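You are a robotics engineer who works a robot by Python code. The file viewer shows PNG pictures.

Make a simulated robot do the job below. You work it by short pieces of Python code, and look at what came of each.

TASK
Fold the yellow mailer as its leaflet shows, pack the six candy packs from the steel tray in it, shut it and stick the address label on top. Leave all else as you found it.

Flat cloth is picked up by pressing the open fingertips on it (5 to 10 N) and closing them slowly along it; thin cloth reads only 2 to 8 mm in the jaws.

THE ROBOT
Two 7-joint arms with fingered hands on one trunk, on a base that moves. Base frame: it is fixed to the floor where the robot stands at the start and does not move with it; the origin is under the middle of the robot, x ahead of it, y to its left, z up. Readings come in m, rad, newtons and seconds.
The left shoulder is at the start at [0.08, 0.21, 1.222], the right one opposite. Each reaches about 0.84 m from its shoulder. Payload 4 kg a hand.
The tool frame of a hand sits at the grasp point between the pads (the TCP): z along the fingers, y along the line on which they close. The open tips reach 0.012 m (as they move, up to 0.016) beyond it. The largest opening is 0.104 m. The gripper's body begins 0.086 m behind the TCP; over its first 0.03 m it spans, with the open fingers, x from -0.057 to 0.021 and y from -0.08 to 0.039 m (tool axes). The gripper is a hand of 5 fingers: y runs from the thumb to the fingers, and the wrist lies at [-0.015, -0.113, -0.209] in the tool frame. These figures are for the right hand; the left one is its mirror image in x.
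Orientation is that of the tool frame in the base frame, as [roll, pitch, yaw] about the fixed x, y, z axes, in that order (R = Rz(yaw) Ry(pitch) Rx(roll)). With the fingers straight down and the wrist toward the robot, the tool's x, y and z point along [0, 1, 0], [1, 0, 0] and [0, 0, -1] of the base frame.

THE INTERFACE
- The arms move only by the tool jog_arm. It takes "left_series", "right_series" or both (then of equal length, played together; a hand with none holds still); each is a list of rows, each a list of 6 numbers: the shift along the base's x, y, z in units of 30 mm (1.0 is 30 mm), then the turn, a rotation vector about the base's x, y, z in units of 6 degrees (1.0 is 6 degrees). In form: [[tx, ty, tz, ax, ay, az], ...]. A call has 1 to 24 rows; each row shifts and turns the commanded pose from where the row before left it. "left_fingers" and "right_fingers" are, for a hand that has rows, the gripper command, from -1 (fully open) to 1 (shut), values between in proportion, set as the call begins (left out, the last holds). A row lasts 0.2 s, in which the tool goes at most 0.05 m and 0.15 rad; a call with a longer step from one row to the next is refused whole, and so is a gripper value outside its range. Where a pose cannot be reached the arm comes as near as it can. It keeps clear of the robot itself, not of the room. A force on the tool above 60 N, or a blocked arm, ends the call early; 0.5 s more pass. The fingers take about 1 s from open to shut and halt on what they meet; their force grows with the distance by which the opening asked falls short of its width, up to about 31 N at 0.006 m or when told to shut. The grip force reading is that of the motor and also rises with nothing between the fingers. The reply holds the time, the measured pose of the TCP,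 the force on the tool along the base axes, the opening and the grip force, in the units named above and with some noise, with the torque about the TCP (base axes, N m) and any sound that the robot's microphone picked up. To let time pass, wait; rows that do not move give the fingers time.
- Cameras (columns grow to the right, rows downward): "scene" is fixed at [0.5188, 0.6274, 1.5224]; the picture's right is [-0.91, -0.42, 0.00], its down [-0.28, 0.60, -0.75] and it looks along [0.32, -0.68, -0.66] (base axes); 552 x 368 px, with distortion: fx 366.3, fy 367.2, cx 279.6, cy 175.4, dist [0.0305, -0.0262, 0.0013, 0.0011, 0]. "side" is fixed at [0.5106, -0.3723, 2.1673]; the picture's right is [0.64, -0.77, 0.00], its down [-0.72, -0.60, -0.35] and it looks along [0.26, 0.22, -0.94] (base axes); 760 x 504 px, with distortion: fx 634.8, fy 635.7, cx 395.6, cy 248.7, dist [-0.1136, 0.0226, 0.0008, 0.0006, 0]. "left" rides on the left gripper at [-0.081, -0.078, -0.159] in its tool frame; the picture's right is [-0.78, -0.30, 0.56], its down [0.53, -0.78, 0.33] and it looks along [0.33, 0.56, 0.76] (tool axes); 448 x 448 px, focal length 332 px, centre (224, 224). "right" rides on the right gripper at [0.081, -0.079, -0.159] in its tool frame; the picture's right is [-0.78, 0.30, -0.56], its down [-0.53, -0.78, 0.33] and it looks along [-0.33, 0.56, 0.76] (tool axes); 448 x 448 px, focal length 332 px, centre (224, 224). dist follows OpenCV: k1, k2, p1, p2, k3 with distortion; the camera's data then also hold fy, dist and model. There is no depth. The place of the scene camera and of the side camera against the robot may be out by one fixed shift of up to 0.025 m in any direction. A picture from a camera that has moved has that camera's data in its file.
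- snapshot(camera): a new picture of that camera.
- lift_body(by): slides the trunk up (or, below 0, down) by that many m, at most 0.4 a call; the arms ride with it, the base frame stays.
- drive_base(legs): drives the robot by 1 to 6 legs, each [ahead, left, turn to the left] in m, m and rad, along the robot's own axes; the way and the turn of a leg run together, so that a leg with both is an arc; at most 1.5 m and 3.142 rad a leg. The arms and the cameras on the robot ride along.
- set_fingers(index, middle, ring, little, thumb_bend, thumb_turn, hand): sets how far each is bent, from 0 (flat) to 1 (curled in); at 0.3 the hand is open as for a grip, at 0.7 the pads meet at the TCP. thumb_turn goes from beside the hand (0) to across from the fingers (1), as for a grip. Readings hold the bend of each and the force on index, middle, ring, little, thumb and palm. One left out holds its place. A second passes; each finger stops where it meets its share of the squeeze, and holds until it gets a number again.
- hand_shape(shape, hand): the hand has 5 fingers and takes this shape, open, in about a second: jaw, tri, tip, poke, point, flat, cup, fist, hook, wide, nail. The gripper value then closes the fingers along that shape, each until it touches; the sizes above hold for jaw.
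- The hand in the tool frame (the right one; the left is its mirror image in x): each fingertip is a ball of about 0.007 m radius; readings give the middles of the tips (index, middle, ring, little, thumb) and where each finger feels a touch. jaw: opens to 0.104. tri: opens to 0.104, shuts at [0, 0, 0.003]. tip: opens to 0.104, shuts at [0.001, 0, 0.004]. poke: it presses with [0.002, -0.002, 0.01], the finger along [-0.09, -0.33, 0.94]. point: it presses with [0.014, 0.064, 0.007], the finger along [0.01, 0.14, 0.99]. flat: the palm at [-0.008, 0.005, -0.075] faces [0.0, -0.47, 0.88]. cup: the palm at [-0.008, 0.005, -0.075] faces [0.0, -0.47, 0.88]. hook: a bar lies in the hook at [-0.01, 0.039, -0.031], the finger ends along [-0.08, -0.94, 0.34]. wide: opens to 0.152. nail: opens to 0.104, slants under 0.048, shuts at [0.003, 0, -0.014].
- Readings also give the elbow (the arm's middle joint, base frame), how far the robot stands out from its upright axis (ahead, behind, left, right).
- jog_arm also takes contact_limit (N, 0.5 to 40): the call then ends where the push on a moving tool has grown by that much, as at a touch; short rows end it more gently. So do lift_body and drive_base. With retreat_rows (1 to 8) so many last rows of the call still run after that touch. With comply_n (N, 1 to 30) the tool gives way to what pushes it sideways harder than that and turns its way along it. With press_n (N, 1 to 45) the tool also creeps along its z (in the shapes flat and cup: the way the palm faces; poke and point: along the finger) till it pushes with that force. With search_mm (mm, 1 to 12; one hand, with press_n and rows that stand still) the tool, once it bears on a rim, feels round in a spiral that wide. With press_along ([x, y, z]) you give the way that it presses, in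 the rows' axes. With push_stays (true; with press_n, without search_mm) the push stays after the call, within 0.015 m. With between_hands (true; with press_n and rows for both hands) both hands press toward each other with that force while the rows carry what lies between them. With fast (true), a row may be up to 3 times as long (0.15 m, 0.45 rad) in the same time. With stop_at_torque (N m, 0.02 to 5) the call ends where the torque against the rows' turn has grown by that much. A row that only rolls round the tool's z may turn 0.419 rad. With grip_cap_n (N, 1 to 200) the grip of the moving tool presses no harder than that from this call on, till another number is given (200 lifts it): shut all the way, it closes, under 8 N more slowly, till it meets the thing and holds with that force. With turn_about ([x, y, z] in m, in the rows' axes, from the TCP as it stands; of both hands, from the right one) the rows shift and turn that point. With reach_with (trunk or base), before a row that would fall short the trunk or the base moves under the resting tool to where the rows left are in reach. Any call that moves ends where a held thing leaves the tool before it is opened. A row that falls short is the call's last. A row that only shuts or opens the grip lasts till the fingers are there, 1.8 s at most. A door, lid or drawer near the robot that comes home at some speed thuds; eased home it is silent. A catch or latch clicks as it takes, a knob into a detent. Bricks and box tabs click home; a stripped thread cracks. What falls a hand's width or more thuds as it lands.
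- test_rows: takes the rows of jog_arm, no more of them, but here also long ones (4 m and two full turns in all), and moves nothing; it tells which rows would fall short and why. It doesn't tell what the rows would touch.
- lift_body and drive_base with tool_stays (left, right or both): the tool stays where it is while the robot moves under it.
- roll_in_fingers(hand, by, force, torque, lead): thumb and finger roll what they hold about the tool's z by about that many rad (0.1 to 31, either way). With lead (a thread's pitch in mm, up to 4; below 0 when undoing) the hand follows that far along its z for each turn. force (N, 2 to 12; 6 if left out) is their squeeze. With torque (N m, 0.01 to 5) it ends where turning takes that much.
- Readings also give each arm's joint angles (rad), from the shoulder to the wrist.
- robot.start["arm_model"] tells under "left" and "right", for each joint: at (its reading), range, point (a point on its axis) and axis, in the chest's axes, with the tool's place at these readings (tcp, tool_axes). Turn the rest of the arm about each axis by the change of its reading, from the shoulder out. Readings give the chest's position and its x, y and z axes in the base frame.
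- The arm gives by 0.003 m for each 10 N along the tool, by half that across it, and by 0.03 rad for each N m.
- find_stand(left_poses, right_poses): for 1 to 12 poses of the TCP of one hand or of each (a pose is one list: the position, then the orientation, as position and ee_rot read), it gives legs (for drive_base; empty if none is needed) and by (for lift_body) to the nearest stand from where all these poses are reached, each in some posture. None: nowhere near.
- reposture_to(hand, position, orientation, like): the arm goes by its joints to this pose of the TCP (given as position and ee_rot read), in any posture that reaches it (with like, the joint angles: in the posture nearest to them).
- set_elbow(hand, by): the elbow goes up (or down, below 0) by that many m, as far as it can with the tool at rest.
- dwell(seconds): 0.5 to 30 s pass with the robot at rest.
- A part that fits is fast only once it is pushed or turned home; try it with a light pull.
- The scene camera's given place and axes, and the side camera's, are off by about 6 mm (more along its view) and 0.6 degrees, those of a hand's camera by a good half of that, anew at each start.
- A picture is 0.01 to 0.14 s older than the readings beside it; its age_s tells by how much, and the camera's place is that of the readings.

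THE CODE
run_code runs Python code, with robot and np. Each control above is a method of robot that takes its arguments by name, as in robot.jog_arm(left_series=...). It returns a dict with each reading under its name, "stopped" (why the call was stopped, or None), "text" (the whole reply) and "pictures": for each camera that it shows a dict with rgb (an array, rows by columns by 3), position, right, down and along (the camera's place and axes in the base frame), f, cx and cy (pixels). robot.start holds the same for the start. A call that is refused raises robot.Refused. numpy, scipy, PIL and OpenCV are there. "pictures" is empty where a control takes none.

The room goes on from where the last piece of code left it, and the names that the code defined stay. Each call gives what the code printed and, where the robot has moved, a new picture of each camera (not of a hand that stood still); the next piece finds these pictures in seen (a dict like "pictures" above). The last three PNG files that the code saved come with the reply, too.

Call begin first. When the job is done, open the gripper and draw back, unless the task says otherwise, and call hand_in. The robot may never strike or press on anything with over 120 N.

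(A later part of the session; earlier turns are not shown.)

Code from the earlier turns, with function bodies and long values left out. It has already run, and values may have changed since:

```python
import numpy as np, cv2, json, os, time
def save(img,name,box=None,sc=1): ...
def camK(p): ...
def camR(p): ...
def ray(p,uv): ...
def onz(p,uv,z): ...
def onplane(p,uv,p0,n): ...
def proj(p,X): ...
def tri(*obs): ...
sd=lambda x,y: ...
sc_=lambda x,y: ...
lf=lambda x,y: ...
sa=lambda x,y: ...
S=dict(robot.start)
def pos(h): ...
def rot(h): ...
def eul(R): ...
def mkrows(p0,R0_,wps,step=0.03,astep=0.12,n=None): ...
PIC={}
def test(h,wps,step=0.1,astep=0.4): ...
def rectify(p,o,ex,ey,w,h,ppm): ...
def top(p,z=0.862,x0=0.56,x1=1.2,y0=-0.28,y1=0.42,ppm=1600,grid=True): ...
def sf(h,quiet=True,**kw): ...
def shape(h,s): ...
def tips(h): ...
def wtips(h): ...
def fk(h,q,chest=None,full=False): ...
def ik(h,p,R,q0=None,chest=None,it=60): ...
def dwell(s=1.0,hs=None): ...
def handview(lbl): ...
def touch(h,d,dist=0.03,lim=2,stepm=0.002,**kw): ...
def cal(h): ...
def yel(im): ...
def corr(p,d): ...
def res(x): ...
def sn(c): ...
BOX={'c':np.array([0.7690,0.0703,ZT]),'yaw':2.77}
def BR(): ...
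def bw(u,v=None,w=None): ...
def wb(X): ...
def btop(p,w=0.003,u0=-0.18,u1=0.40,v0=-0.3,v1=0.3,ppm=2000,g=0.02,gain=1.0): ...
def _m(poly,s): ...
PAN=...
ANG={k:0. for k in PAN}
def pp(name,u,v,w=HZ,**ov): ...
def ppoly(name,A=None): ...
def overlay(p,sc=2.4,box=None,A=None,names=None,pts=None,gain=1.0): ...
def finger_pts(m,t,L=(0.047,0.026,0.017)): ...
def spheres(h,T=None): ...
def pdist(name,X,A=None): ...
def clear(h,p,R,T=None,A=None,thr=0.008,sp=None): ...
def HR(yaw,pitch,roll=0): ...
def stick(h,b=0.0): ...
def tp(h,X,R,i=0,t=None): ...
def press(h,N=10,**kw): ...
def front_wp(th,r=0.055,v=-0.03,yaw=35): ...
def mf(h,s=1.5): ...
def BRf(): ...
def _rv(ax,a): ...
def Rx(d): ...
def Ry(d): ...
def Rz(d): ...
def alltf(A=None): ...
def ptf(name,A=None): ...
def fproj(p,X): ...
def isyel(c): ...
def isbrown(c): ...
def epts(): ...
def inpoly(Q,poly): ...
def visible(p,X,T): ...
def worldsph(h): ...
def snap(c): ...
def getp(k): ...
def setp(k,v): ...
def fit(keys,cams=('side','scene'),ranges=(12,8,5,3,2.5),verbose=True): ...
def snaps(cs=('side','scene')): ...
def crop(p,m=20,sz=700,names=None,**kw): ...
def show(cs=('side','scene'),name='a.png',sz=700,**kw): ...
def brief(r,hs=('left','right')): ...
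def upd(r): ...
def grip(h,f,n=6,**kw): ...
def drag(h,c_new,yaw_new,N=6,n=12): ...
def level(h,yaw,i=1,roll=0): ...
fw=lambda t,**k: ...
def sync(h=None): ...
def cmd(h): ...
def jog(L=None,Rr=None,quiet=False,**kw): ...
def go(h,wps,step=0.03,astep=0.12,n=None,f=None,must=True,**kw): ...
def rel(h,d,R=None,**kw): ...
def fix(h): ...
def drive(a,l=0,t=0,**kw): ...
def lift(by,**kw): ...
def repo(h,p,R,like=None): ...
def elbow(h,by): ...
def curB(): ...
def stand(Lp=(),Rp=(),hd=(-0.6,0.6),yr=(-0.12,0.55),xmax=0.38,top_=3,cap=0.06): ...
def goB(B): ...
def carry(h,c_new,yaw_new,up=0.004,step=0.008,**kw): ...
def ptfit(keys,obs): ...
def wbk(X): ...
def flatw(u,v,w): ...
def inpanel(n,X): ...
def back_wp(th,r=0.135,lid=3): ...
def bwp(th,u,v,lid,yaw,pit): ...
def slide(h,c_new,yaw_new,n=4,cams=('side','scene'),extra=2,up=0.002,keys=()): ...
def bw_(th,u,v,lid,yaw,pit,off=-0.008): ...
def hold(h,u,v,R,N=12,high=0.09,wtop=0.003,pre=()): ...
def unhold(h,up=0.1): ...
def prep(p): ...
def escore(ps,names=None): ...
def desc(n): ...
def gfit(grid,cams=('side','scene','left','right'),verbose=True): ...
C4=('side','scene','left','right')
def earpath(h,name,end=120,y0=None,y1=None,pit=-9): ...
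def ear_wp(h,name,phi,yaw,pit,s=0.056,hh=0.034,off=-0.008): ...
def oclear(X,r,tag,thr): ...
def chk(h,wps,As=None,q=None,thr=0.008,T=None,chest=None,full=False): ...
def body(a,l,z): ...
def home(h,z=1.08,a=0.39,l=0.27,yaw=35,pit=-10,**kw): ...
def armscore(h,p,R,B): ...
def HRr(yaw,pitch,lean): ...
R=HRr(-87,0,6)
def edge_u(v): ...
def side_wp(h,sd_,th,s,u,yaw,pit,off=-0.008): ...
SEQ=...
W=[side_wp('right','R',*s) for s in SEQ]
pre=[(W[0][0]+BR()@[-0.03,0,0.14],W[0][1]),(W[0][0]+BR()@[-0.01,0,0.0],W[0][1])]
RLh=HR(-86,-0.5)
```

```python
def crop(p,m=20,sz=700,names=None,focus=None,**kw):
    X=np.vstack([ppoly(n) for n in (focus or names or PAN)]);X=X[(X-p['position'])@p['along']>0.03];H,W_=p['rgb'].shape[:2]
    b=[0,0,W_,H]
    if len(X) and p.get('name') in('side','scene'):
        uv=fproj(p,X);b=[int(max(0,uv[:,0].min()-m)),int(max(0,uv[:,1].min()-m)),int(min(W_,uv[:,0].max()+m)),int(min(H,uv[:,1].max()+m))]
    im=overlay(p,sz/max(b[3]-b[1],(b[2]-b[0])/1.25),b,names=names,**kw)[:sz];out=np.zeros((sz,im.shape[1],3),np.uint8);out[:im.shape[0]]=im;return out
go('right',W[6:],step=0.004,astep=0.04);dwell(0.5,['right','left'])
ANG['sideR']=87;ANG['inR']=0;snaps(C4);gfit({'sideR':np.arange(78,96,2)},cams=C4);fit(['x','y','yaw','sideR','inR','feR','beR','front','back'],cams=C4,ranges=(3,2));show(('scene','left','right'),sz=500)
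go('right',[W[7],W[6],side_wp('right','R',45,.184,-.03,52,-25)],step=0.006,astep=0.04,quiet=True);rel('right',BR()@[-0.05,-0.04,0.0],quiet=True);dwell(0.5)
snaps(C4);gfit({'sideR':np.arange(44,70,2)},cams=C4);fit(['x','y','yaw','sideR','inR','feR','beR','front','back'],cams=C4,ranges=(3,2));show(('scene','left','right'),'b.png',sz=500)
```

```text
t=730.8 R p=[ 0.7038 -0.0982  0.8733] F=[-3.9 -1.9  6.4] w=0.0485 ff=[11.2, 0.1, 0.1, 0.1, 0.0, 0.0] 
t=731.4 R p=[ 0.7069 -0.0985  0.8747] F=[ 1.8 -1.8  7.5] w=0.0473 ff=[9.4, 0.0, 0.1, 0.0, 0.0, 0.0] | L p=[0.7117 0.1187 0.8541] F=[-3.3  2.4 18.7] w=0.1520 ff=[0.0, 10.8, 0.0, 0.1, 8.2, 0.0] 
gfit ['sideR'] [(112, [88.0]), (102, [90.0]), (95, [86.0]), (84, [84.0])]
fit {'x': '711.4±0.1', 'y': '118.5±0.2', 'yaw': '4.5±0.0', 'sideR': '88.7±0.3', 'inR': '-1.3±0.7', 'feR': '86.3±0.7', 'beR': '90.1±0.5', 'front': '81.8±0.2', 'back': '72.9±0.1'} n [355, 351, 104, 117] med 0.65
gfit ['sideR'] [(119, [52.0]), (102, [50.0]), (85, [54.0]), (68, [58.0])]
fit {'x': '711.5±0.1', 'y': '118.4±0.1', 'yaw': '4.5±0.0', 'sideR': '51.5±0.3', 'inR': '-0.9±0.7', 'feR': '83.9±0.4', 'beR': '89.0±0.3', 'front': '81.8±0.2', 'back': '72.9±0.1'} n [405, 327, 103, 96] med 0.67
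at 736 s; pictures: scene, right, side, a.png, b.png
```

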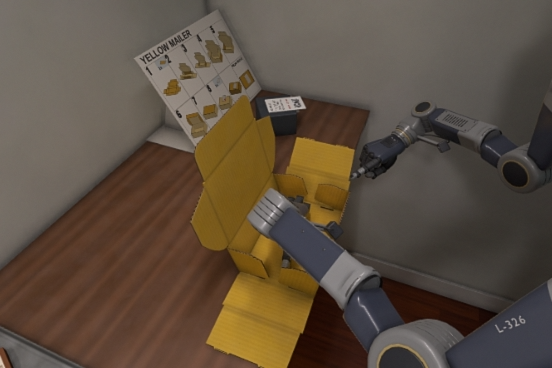

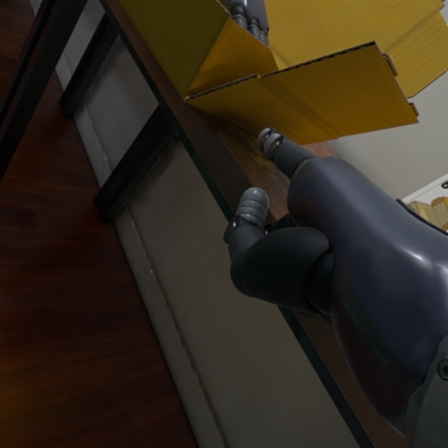

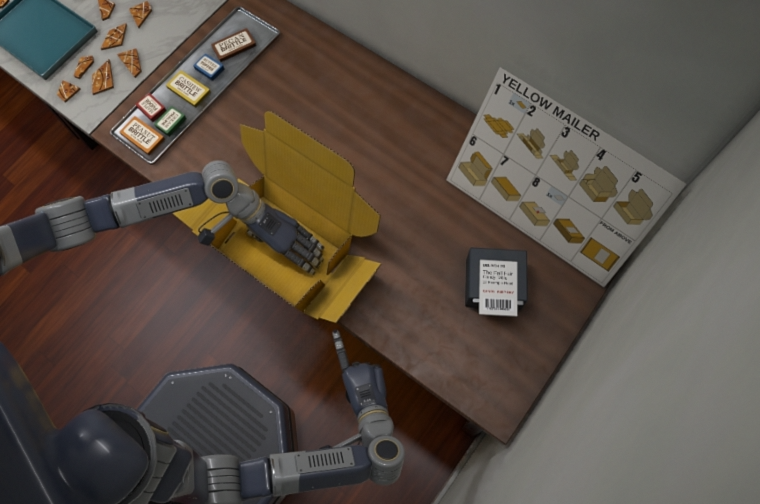

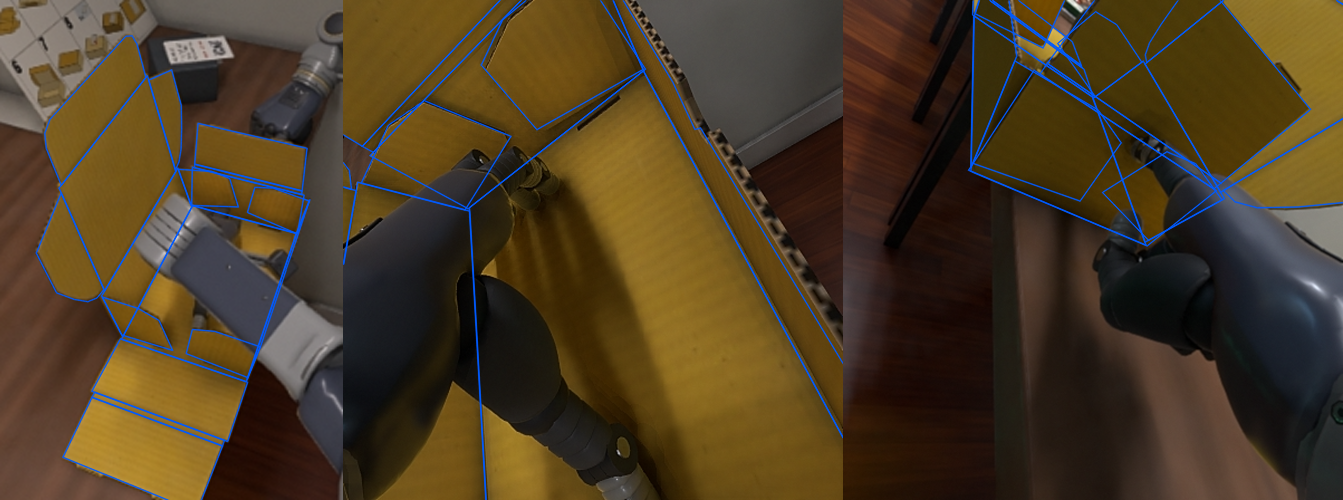

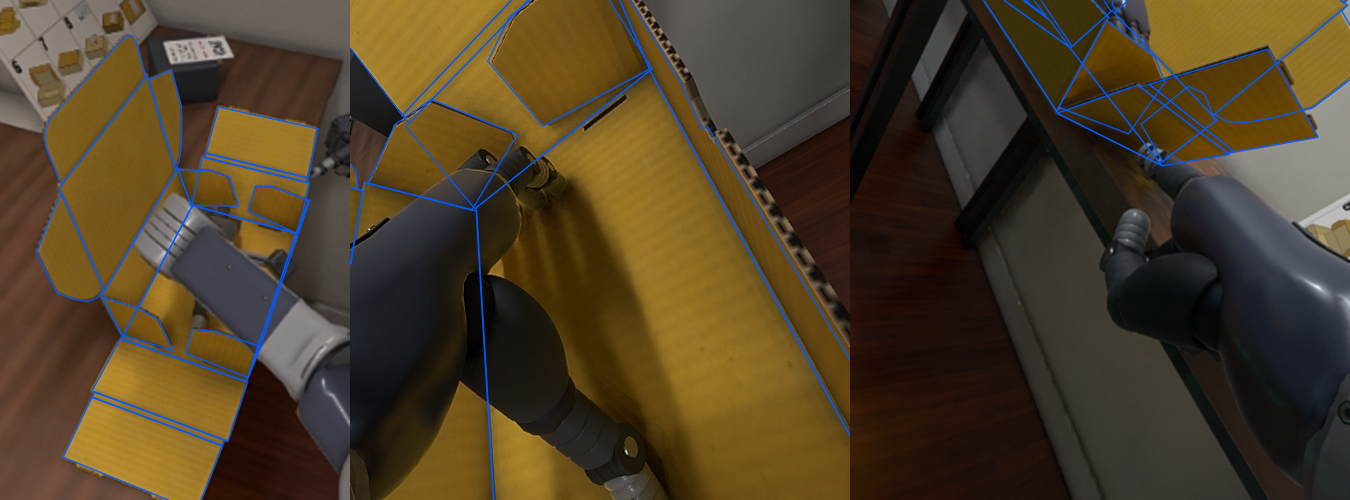

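```python
unhold('left',0.16)
go('left',(bw(-0.17,0.25,0.17),HR(-30,-20)),quiet=True);stick('left')
go('right',(bw(-0.15,-0.22,0.17),HR(40,-15)),quiet=True);shape('right','wide');dwell(1)
snaps(C4);fit(['x','y','yaw','sideR','front','back','lid'],cams=('side','scene'),ranges=(4,3,2))
SEQ=[(-16,.186,-.11,20,-28),(-16,.186,-.062,20,-28),(0,.184,-.062,20,-28),(15,.182,-.06,25,-28),(30,.18,-.052,35,-27),(45,.178,-.04,48,-25),(60,.176,-.025,58,-22),(75,.175,-.012,65,-20),(88,.175,-.005,70,-18)]
W=[side_wp('left','L',*s) for s in SEQ];pre=[(W[0][0]+BR()@[-0.03,0,0.14],W[0][1]),(W[0][0]+BR()@[-0.01,0,0.0],W[0][1])]
RRh=HR(86,-0.5);chk('right',[(bw(0,-0.004,0.14),RRh),(bw(0,-0.004,-0.003),RRh)],thr=0.02)
test('left',pre+W)
go('left',pre[:1],quiet=True)
hold('right',-0.002,-0.004,RRh,N=18,high=0.15)
go('left',[pre[1],W[0]],step=0.015);fix('left')
go('left',W[1:2],step=0.006);dwell(0.5,['left'])
go('left',W[2:6],step=0.005,astep=0.04);dwell(0.5,['left'])
go('left',W[6:],step=0.004,astep=0.04);dwell(0.5,['left','right'])
ANG['sideL']=87;snaps(C4);gfit({'sideL':np.arange(76,96,2)},cams=C4);fit(['x','y','yaw','sideL','inL'],cams=C4,ranges=(3,2))
go('left',[W[7],W[6],side_wp('left','L',45,.178,-.03,52,-25)],step=0.006,astep=0.04,quiet=True);rel('left',BR()@[-0.05,0.04,0.0],quiet=True);dwell(0.5)
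snaps(C4);gfit({'sideL':np.arange(44,70,2)},cams=C4);fit(['x','y','yaw','sideL','inL','feL','beL','front','back'],cams=C4,ranges=(3,2));show(('side','left','right'),sz=500)
```

```text
left [0.0, 1.0, 1.0, 0.92, 1.0, 0.93] [[-0.0116, 0.0959, -0.0253], [0.01, -0.0064, -0.0572], [0.0256, -0.0096, -0.0625], [0.0323, -0.019, -0.051], [-0.0105, 0.0357, -0.0337]]
fit {'x': '711.7±0.1', 'y': '118.3±0.1', 'yaw': '4.6±0.0', 'sideR': '57.3±0.1', 'front': '81.6±0.2', 'back': '73.7±0.2', 'lid': '3.0±0.3'} n [486, 444] med 0.68
0 [0.712 0.114 1.   ]  q4 1.3 q6 -1.4 {}
1 [0.712 0.114 0.857]  q4 1.0 q6 -1.2 {'base': 'middle3:0', 'table': 'middle3:3'}
every row is in reach
left fingertips at the last pose, as now bent (base frame): [[0.696, 0.25, 0.914], [0.671, 0.358, 0.912], [0.683, 0.368, 0.917], [0.692, 0.374, 0.921], [0.672, 0.305, 0.904]]
t=763.2 R p=[0.7092 0.1169 0.8533] F=[-1.9 -1.1 11.5] w=0.1520 ff=[0.4, 7.3, 0.0, 0.0, 7.7, 0.1] 
t=763.7 R p=[0.7095 0.1169 0.8537] F=[-2.5 -2.3 17. ] w=0.1520 ff=[0.1, 9.2, 0.0, 0.0, 8.8, 0.0] 
t=767.1 L p=[0.5205 0.3233 0.7685] F=[ 0.4  0.  -0.1] w=0.0458 ff=[0.0, 0.0, 0.0, 0.1, 0.0, 0.0] 
t=770.3 L p=[0.5662 0.3266 0.7696] F=[0.1 0.9 0.4] w=0.0458 ff=[0.0, 0.0, 0.1, 0.1, 0.1, 0.0] 
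t=770.8 L p=[0.5667 0.3258 0.7692] F=[-0.4  0.3 -0. ] w=0.0458 ff=[0.0, 0.0, 0.0, 0.0, 0.0, 0.1] 
t=775.0 L p=[0.6106 0.3452 0.8291] F=[0.  0.  0.1] w=0.0423 ff=[0.5, 0.0, 0.0, 0.1, 0.1, 0.0] 
t=775.5 L p=[0.61   0.3452 0.8298] F=[ 0.6  0.8 -1.1] w=0.0468 ff=[2.4, 0.0, 0.0, 0.0, 0.0, 0.1] 
t=780.1 L p=[0.6712 0.334  0.8616] F=[-0.4  1.5  0. ] w=0.0502 ff=[1.2, 0.0, 0.0, 0.1, 0.1, 0.0] 
t=780.6 L p=[0.671  0.3344 0.861 ] F=[ 0.6  1.5 -0.1] w=0.0396 ff=[2.1, 0.0, 0.0, 0.1, 0.0, 0.0] | R p=[0.7093 0.1172 0.8547] F=[-3.2 -1.6 18.8] w=0.1517 ff=[0.1, 10.7, 0.0, 0.0, 8.5, 0.1] 
gfit ['sideL'] [(86, [88.0]), (81, [90.0]), (77, [84.0]), (75, [86.0])]
fit {'x': '712.2±0.1', 'y': '118.4±0.1', 'yaw': '4.6±0.0', 'sideL': '89.5±0.3', 'inL': '-1.9±0.7'} n [387, 328, 70, 106] med 0.75
gfit ['sideL'] [(130, [58.0]), (95, [56.0]), (89, [60.0]), (78, [62.0])]
fit {'x': '712.6±0.1', 'y': '118.3±0.1', 'yaw': '4.5±0.0', 'sideL': '55.0±0.2', 'inL': '4.9±0.4', 'feL': '88.7±0.6', 'beL': '82.4±0.4', 'front': '81.7±0.2', 'back': '73.8±0.1'} n [409, 406, 122, 97] med 0.68
at 785 s; pictures: scene, right, left, side, a.png
```

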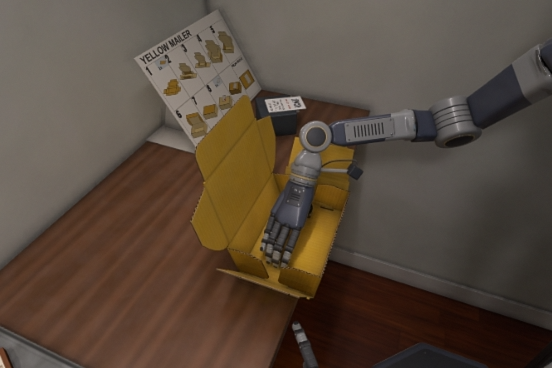

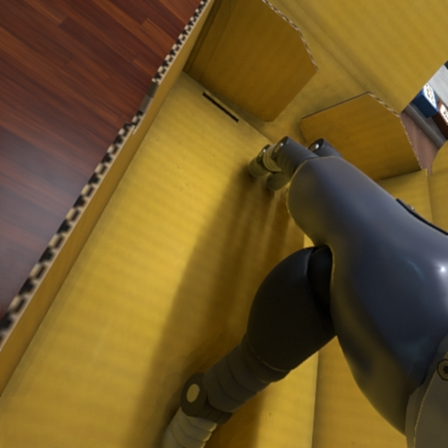

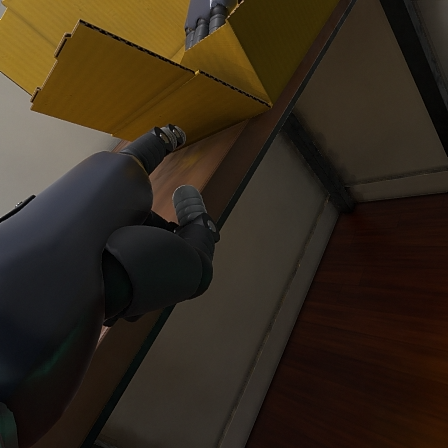

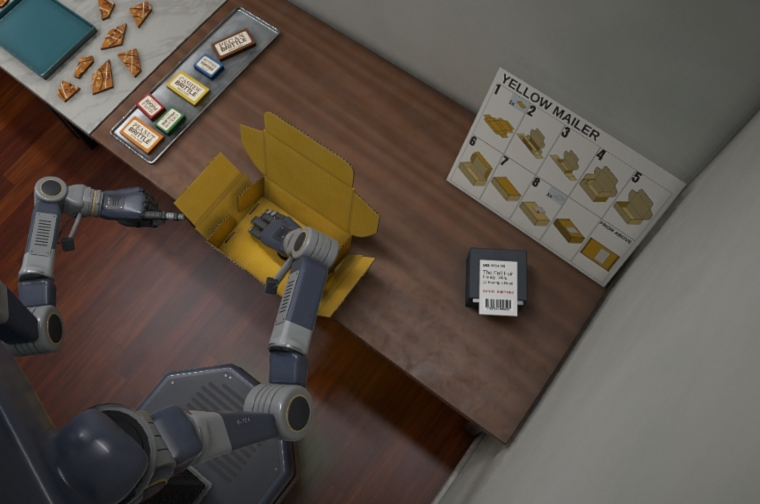

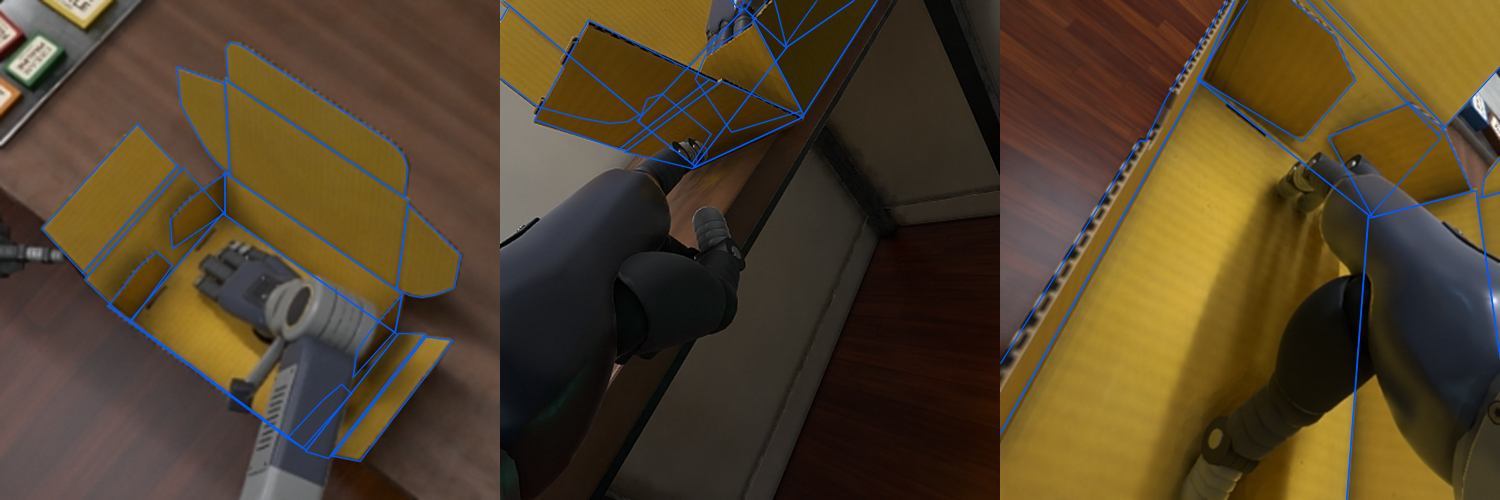

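```python
unhold('right',0.05);shape('right','jaw');grip('right',0.1,quiet=True);dwell(0.5)
hold('right',-0.005,-0.058,HR(88,-1),N=18,high=0.04)
go('left',(bw(-0.12,0.33,0.13),HR(-60,-30)),quiet=True);shape('left','jaw');grip('left',-0.55,quiet=True);dwell(1);print(tips('left'),S['left_gripper_width'])
snaps(C4);ANG.update(inL=0,inR=0,sideL=57,sideR=57);fit(['x','y','yaw','sideL','sideR','front','back','lid'],cams=C4,ranges=(4,3,2))
def jawT(h,op):
    a=op/2+0.0075;T=np.array([[0.006,a,0.004],[-0.011,a,0.004],[-0.0275,a+0.001,0],[-0.043,a,-0.014],[0,-a,0.003]])
    if h=='left': T[:,0]*=-1
    return T
def rollA(h,sd_,th,psi,beta,op,r=0.05,u=0.0):
    sg=1 if sd_=='L' else -1;A={'side'+sd_:th,'sp'+sd_:psi/2,'in'+sd_:psi/2}
    X=pp('in'+sd_,u,sg*(0.2025+r),-0.007,**A)
    return tp(h,X,HR(-90*sg,beta),t=jawT(h,op)[1]),A
SA=[(48,0,-42),(57,0,-40),(70,3,-38),(80,6,-36),(89,10,-35),(89,25,-34),(89,40,-33),(89,55,-33),(89,70,-33),(89,85,-33),(89,95,-31)]
WA=[rollA('left','L',*s,0.08) for s in SA]
chk('left',[w for w,_ in WA],[{**A,'sideL':max(57,A['sideL'])} for _,A in WA],thr=0.008,full=True)
test('left',[(WA[0][0][0]+[0,0.02,0.03],WA[0][0][1])]+[w for w,_ in WA]+[(bw(-0.01,0.119,0.028),HR(-90,0))])
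```

```text
t=799.0 R p=[0.7146 0.0627 0.8747] F=[-0.1 -0.4 12.4] w=0.0467 ff=[2.0, 0.2, 0.0, 0.0, 15.8, 0.0] 
t=799.5 R p=[0.7147 0.0626 0.875 ] F=[-0.6 -0.2 18.5] w=0.0467 ff=[0.1, 0.0, 0.0, 0.0, 18.8, 0.0] 
[[-0.0053  0.0471  0.0048]
 [ 0.0117  0.0472  0.0033]
 [ 0.0284  0.0481 -0.0005]
 [ 0.0433  0.0497 -0.0156]
 [ 0.0005 -0.0479  0.0033]] 0.0813
fit {'x': '712.5±0.1', 'y': '119.3±0.1', 'yaw': '4.5±0.0', 'sideL': '57.4±0.1', 'sideR': '57.6±0.3', 'front': '81.4±0.2', 'back': '73.9±0.2', 'lid': '2.8±0.3'} n [352, 429, 267, 198] med 0.65
0 [0.682 0.371 0.924]  [ 0.7  0.9 -0.7  0.3  1.7 -1.8 -2.1] {}
1 [0.683 0.357 0.938]  [ 0.7  0.8 -0.7  0.6  1.7 -1.8 -1.9] {'inL': 'ring2:-1'}
2 [0.685 0.33  0.956]  [ 0.7  0.7 -0.7  0.8  1.7 -1.7 -1.8] {'inL': 'index3:0'}
3 [0.687 0.307 0.965]  [ 0.7  0.7 -0.7  0.9  1.7 -1.7 -1.7] {'inL': 'index3:0'}
4 [0.689 0.283 0.968]  [ 0.7  0.7 -0.7  1.   1.7 -1.6 -1.7] {'inL': 'index3:0'}
5 [0.69  0.269 0.967]  [ 0.7  0.7 -0.7  1.   1.7 -1.6 -1.6] {'inL': 'index3:0'}
6 [0.691 0.257 0.963]  [ 0.6  0.6 -0.7  1.   1.6 -1.6 -1.6] {'inL': 'index3:-1'}
7 [0.692 0.245 0.955]  [ 0.6  0.6 -0.7  1.   1.6 -1.5 -1.6] {'inL': 'index3:-1'}
8 [0.692 0.237 0.944]  [ 0.6  0.6 -0.7  1.   1.6 -1.5 -1.7] {'inL': 'index3:-1'}
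9 [0.693 0.231 0.931]  [ 0.6  0.6 -0.7  0.9  1.6 -1.5 -1.7] {'inL': 'index3:-1'}
10 [0.693 0.229 0.923]  [ 0.6  0.6 -0.8  0.9  1.6 -1.5 -1.7] {'inL': 'index3:-1'}
every row is in reach
left fingertips at the last pose, as now bent (base frame): [[0.69, 0.189, 0.885], [0.707, 0.189, 0.885], [0.724, 0.19, 0.889], [0.739, 0.191, 0.904], [0.689, 0.284, 0.886]]
at 806 s; pictures: scene, right, left, side
```

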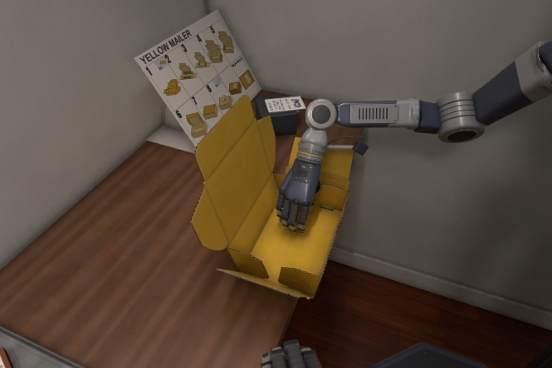

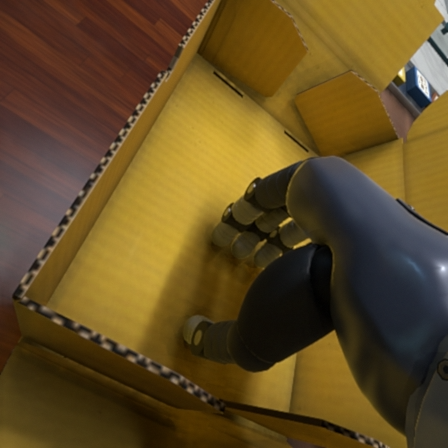

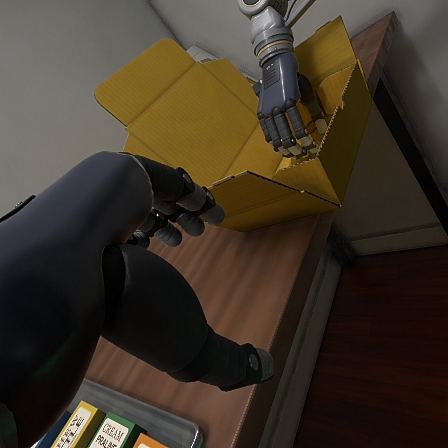

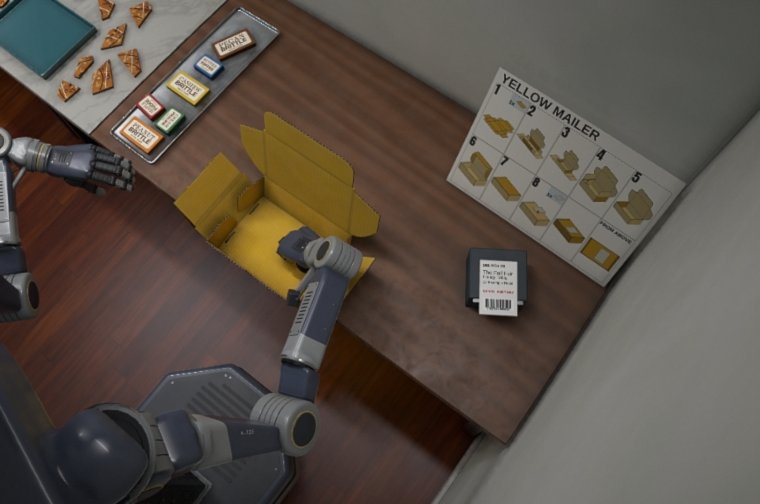

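```python
p,R=cmd('right');go('right',(p,_rv(BR()[:,0],np.radians(-1.5))@R),n=3,press_n=20,press_along=[0,0,-1],push_stays=True);dwell(0.5,['right'])
go('left',[(WA[0][0][0]+[-0.02,0.015,0.02],WA[0][0][1]),WA[0][0]],step=0.015);fix('left')
go('left',[w for w,_ in WA[1:5]],step=0.005,astep=0.04);dwell(0.5,['left','right'])
go('left',[w for w,_ in WA[5:8]],step=0.004,astep=0.04);dwell(0.5,['left','right'])
ANG.update(WA[7][1]);snaps(C4);gfit({'sideL':[82,85,88,91],'spL':np.arange(0,61,12),'inL':np.arange(0,61,12)},cams=('left','right','scene'));fit(['x','y','yaw','sideL','spL','inL','front','back'],cams=C4,ranges=(3,2));show(('scene','left','right'),sz=600)
```

```text
t=807.0 R p=[0.7129 0.0634 0.8755] F=[-2.9 -0.3 19.6] w=0.0465 ff=[6.4, 1.8, 0.0, 0.0, 10.6, 0.0] 
t=807.5 R p=[0.7132 0.0633 0.8754] F=[-2.6 -0.5 18.4] w=0.0473 ff=[13.3, 0.7, 0.0, 0.0, 3.6, 0.0] 
t=810.2 L p=[0.6791 0.3734 0.9232] F=[0.1 0.4 0. ] w=0.0813 ff=[0.0, 0.0, 0.0, 0.0, 0.0, 0.0] 
t=816.5 L p=[0.6881 0.2815 0.9694] F=[-0.3  1.1 -0.9] w=0.0799 ff=[0.8, 0.2, 0.0, 0.0, 0.1, 0.1] 
t=817.0 L p=[0.688  0.2818 0.9692] F=[0.1 0.9 0.2] w=0.0808 ff=[0.8, 0.1, 0.0, 0.0, 0.0, 0.0] | R p=[0.7148 0.0634 0.8746] F=[-0.4 -0.  19.7] w=0.0473 ff=[7.1, 2.2, 0.1, 0.0, 10.3, 0.0] 
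t=819.9 L p=[0.6915 0.2448 0.957 ] F=[0.  1.7 2. ] w=0.0802 ff=[0.1, 2.6, 0.0, 0.1, 0.1, 0.0] 
t=820.4 L p=[0.6919 0.245  0.9567] F=[0.  2.4 1.8] w=0.0804 ff=[0.1, 2.4, 0.1, 0.0, 0.1, 0.1] | R p=[0.7145 0.0627 0.8752] F=[ 0.1 -0.8 20.9] w=0.0480 ff=[9.6, 5.0, 0.1, 0.0, 6.1, 0.1] 
gfit ['sideL', 'spL', 'inL'] [(66, [91.0, 36.0, 12.0]), (63, [91.0, 48.0, 0.0]), (59, [91.0, 24.0, 24.0]), (54, [88.0, 48.0, 0.0])]
fit {'x': '712.0±0.1', 'y': '119.8±0.1', 'yaw': '4.4±0.0', 'sideL': '92.6±0.3', 'spL': '30.0±3.2', 'inL': '18.8±3.3', 'front': '81.8±0.2', 'back': '74.1±0.1'} n [307, 305, 153, 220] med 0.68
at 820 s; pictures: scene, left, side, a.png
```

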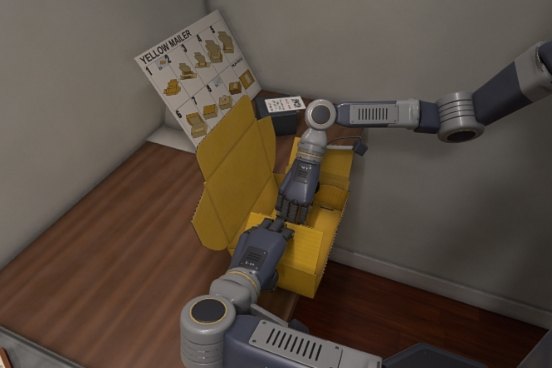

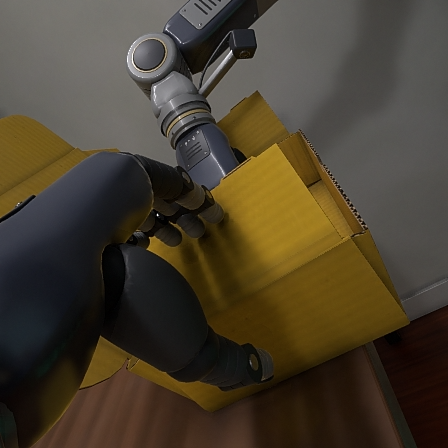

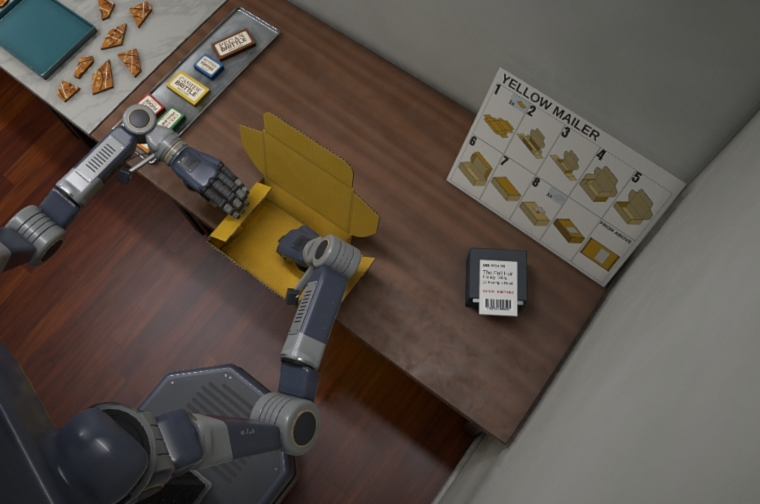

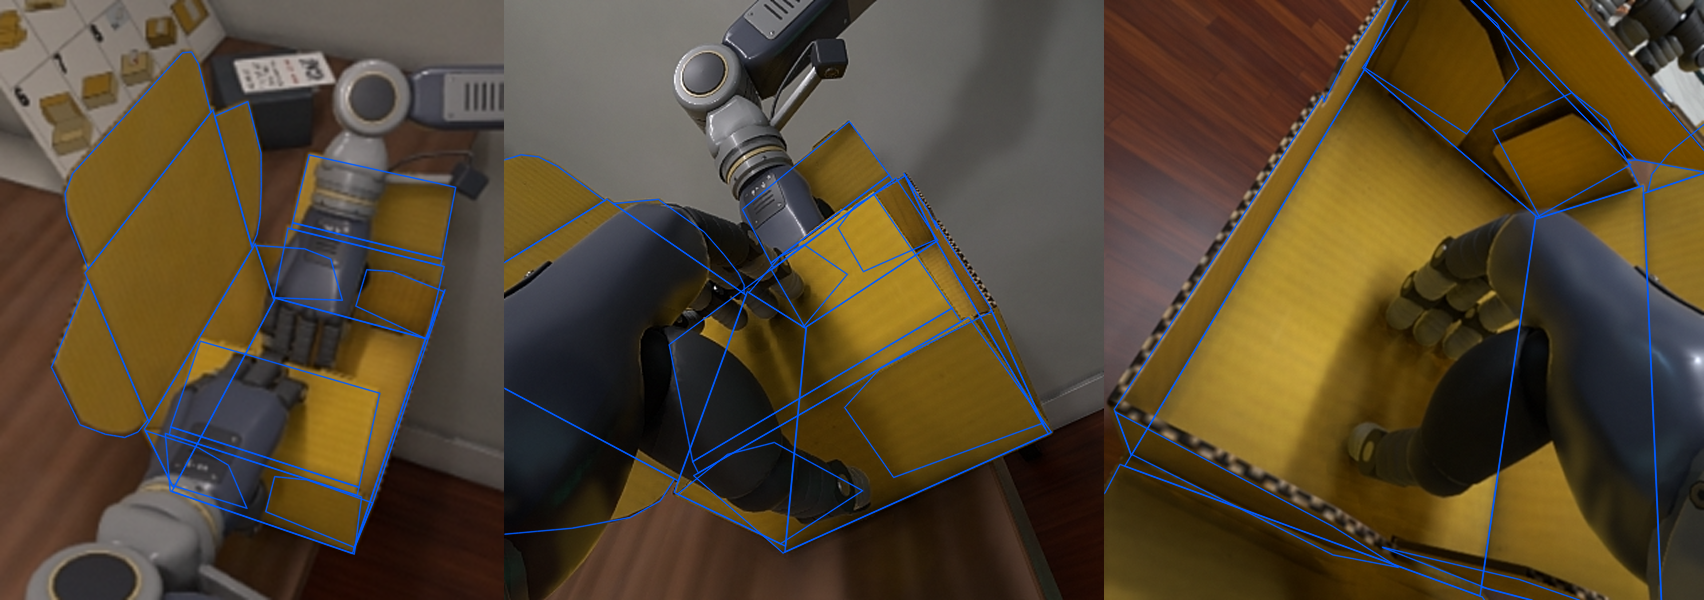

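```python
gfit({'feL':np.arange(80,125,4)},cams=('right',));gfit({'beL':np.arange(80,125,4)},cams=('right',));fit(['feL','beL'],cams=('right',),ranges=(3,2))
go('left',[w for w,_ in WA[8:10]],step=0.003,astep=0.04);dwell(0.5,['left','right'])
ANG.update(WA[9][1]);snaps(C4);gfit({'sideL':[84,87,90,93],'spL':np.arange(20,81,12),'inL':np.arange(0,61,12)},cams=('left','right','scene'))
gfit({'feL':np.arange(80,125,4)},cams=('right',));gfit({'beL':np.arange(80,125,4),'back':[74,77,80,83,86]},cams=('right',))
fit(['x','y','yaw','sideL','spL','inL','front','back','feL','beL'],cams=C4,ranges=(3,2));show(('left','right'),sz=750);print(wb(wtips('left')))
```

```text
gfit ['feL'] [(14, [108.0]), (13, [104.0]), (11, [112.0]), (8, [100.0])]
gfit ['beL'] [(18, [100.0]), (16, [96.0]), (12, [88.0]), (8, [92.0])]
fit {'feL': '106.5±0.8', 'beL': '97.9±0.4'} n [228] med 0.49
t=822.9 L p=[0.6928 0.2288 0.9338] F=[-1.1  3.2  4. ] w=0.0813 ff=[0.0, 5.0, 0.0, 0.0, 0.0, 0.0] 
t=823.4 L p=[0.6927 0.2284 0.9337] F=[-0.3  2.2  4.7] w=0.0810 ff=[0.1, 4.9, 0.0, 0.0, 0.0, 0.0] | R p=[0.7147 0.0617 0.8746] F=[ 0.4 -1.4 20.2] w=0.0462 ff=[11.0, 0.3, 0.0, 0.0, 9.5, 0.1] 
gfit ['sideL', 'spL', 'inL'] [(47, [90.0, 44.0, 36.0]), (47, [90.0, 32.0, 48.0]), (44, [90.0, 56.0, 24.0]), (42, [87.0, 80.0, 0.0])]
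gfit ['feL'] [(10, [120.0]), (9, [116.0]), (6, [112.0]), (4, [88.0])]
gfit ['beL', 'back'] [(26, [104.0, 74.0]), (22, [104.0, 77.0]), (21, [80.0, 77.0]), (21, [84.0, 77.0])]
fit {'x': '712.3±0.1', 'y': '119.8±0.1', 'yaw': '4.4±0.0', 'sideL': '93.4±0.3', 'spL': '30.2±3.8', 'inL': '45.8±3.8', 'front': '81.7±0.2', 'back': '75.8±0.1', 'feL': '119.2±0.8', 'beL': '104.2±0.5'} n [252, 295, 134, 197] med 0.68
[[-0.0172  0.0668  0.097 ]
 [ 0.0001  0.0681  0.097 ]
 [ 0.0173  0.07    0.1006]
 [ 0.0322  0.0771  0.1142]
 [-0.0108  0.148   0.0446]]
at 823 s; pictures: scene, left, side, a.png
```

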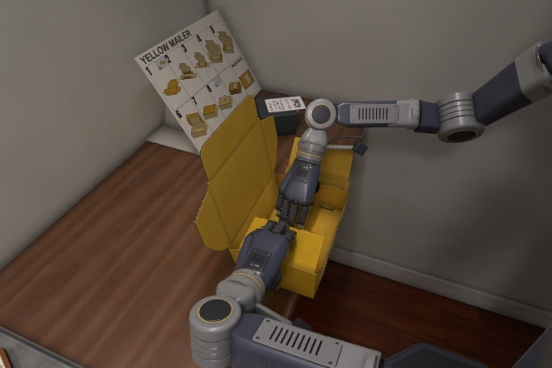

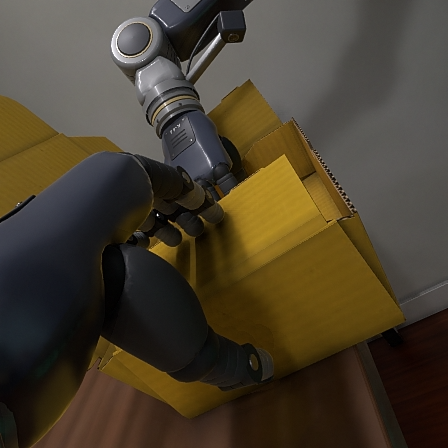

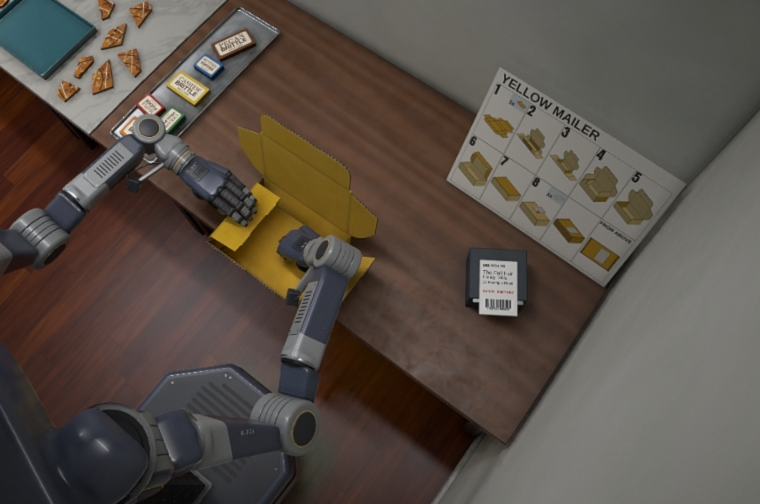

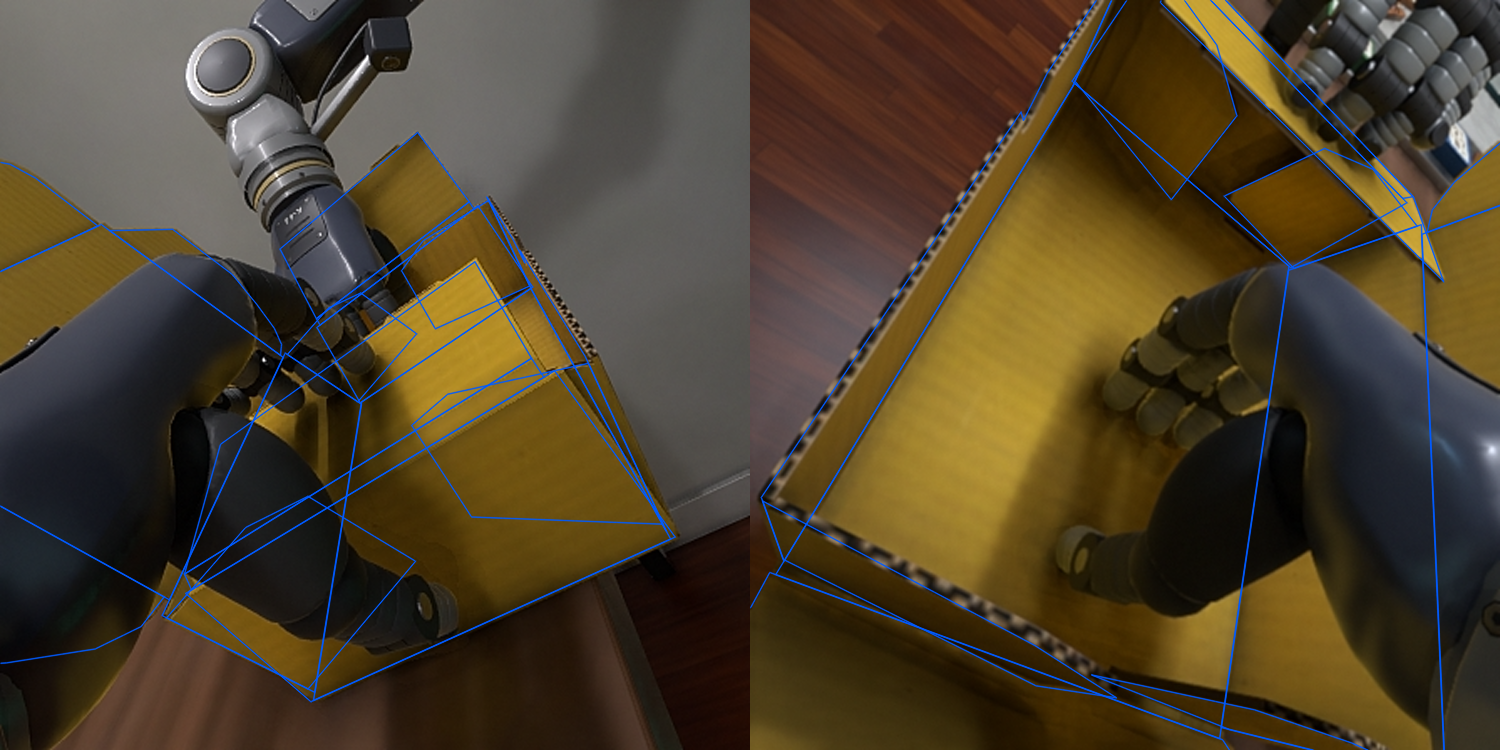

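```python
def zoom(p,box,sc=4,gam=0.6):
    im=np.asarray(p['rgb'])[box[1]:box[3],box[0]:box[2]].astype(float)/255
    return cv2.resize((np.clip(im**gam*1.1,0,1)*255).astype(np.uint8),None,fx=sc,fy=sc,interpolation=cv2.INTER_CUBIC)
z1=zoom(PIC['right'],(180,0,430,190),3.2)
rel('left',BR()@[0,0.006,0.0],step=0.002);dwell(0.5,['left'])
snaps(C4);z2=zoom(PIC['right'],(180,0,430,190),3.2);save(np.hstack([z1,z2]),'b.png')
gfit({'sideL':[84,87,90,93],'spL':np.arange(20,81,12),'inL':np.arange(0,61,12)},cams=('left','right','scene'))
gfit({'feL':np.arange(80,125,4)},cams=('right',));gfit({'beL':np.arange(80,125,4),'back':[74,77,80,83,86]},cams=('right',))
fit(['x','y','yaw','sideL','spL','inL','front','back','feL','beL'],cams=C4,ranges=(3,2));show(('left','right'),sz=600)
```

```text
t=824.4 L p=[0.6914 0.235  0.9338] F=[ 1.7 -1.1  4. ] w=0.0821 ff=[0.5, 3.6, 0.1, 0.0, 0.0, 0.0] 
t=825.0 L p=[0.6917 0.2351 0.9339] F=[ 1.  -0.7  4.4] w=0.0808 ff=[0.2, 3.9, 0.0, 0.0, 0.1, 0.0] 
gfit ['sideL', 'spL', 'inL'] [(53, [90.0, 20.0, 60.0]), (53, [90.0, 32.0, 48.0]), (46, [90.0, 44.0, 36.0]), (41, [87.0, 68.0, 12.0])]
gfit ['feL'] [(10, [96.0]), (9, [92.0]), (7, [116.0]), (6, [88.0])]
gfit ['beL', 'back'] [(28, [100.0, 74.0]), (25, [100.0, 77.0]), (24, [92.0, 77.0]), (23, [116.0, 77.0])]
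fit {'x': '712.4±0.1', 'y': '120.1±0.1', 'yaw': '4.4±0.0', 'sideL': '92.6±0.4', 'spL': '14.9±4.9', 'inL': '62.0±4.7', 'front': '82.0±0.2', 'back': '75.6±0.1', 'feL': '97.0±0.8', 'beL': '100.3±0.6'} n [252, 301, 132, 203] med 0.69
at 825 s; pictures: scene, left, side, b.png, a.png
```

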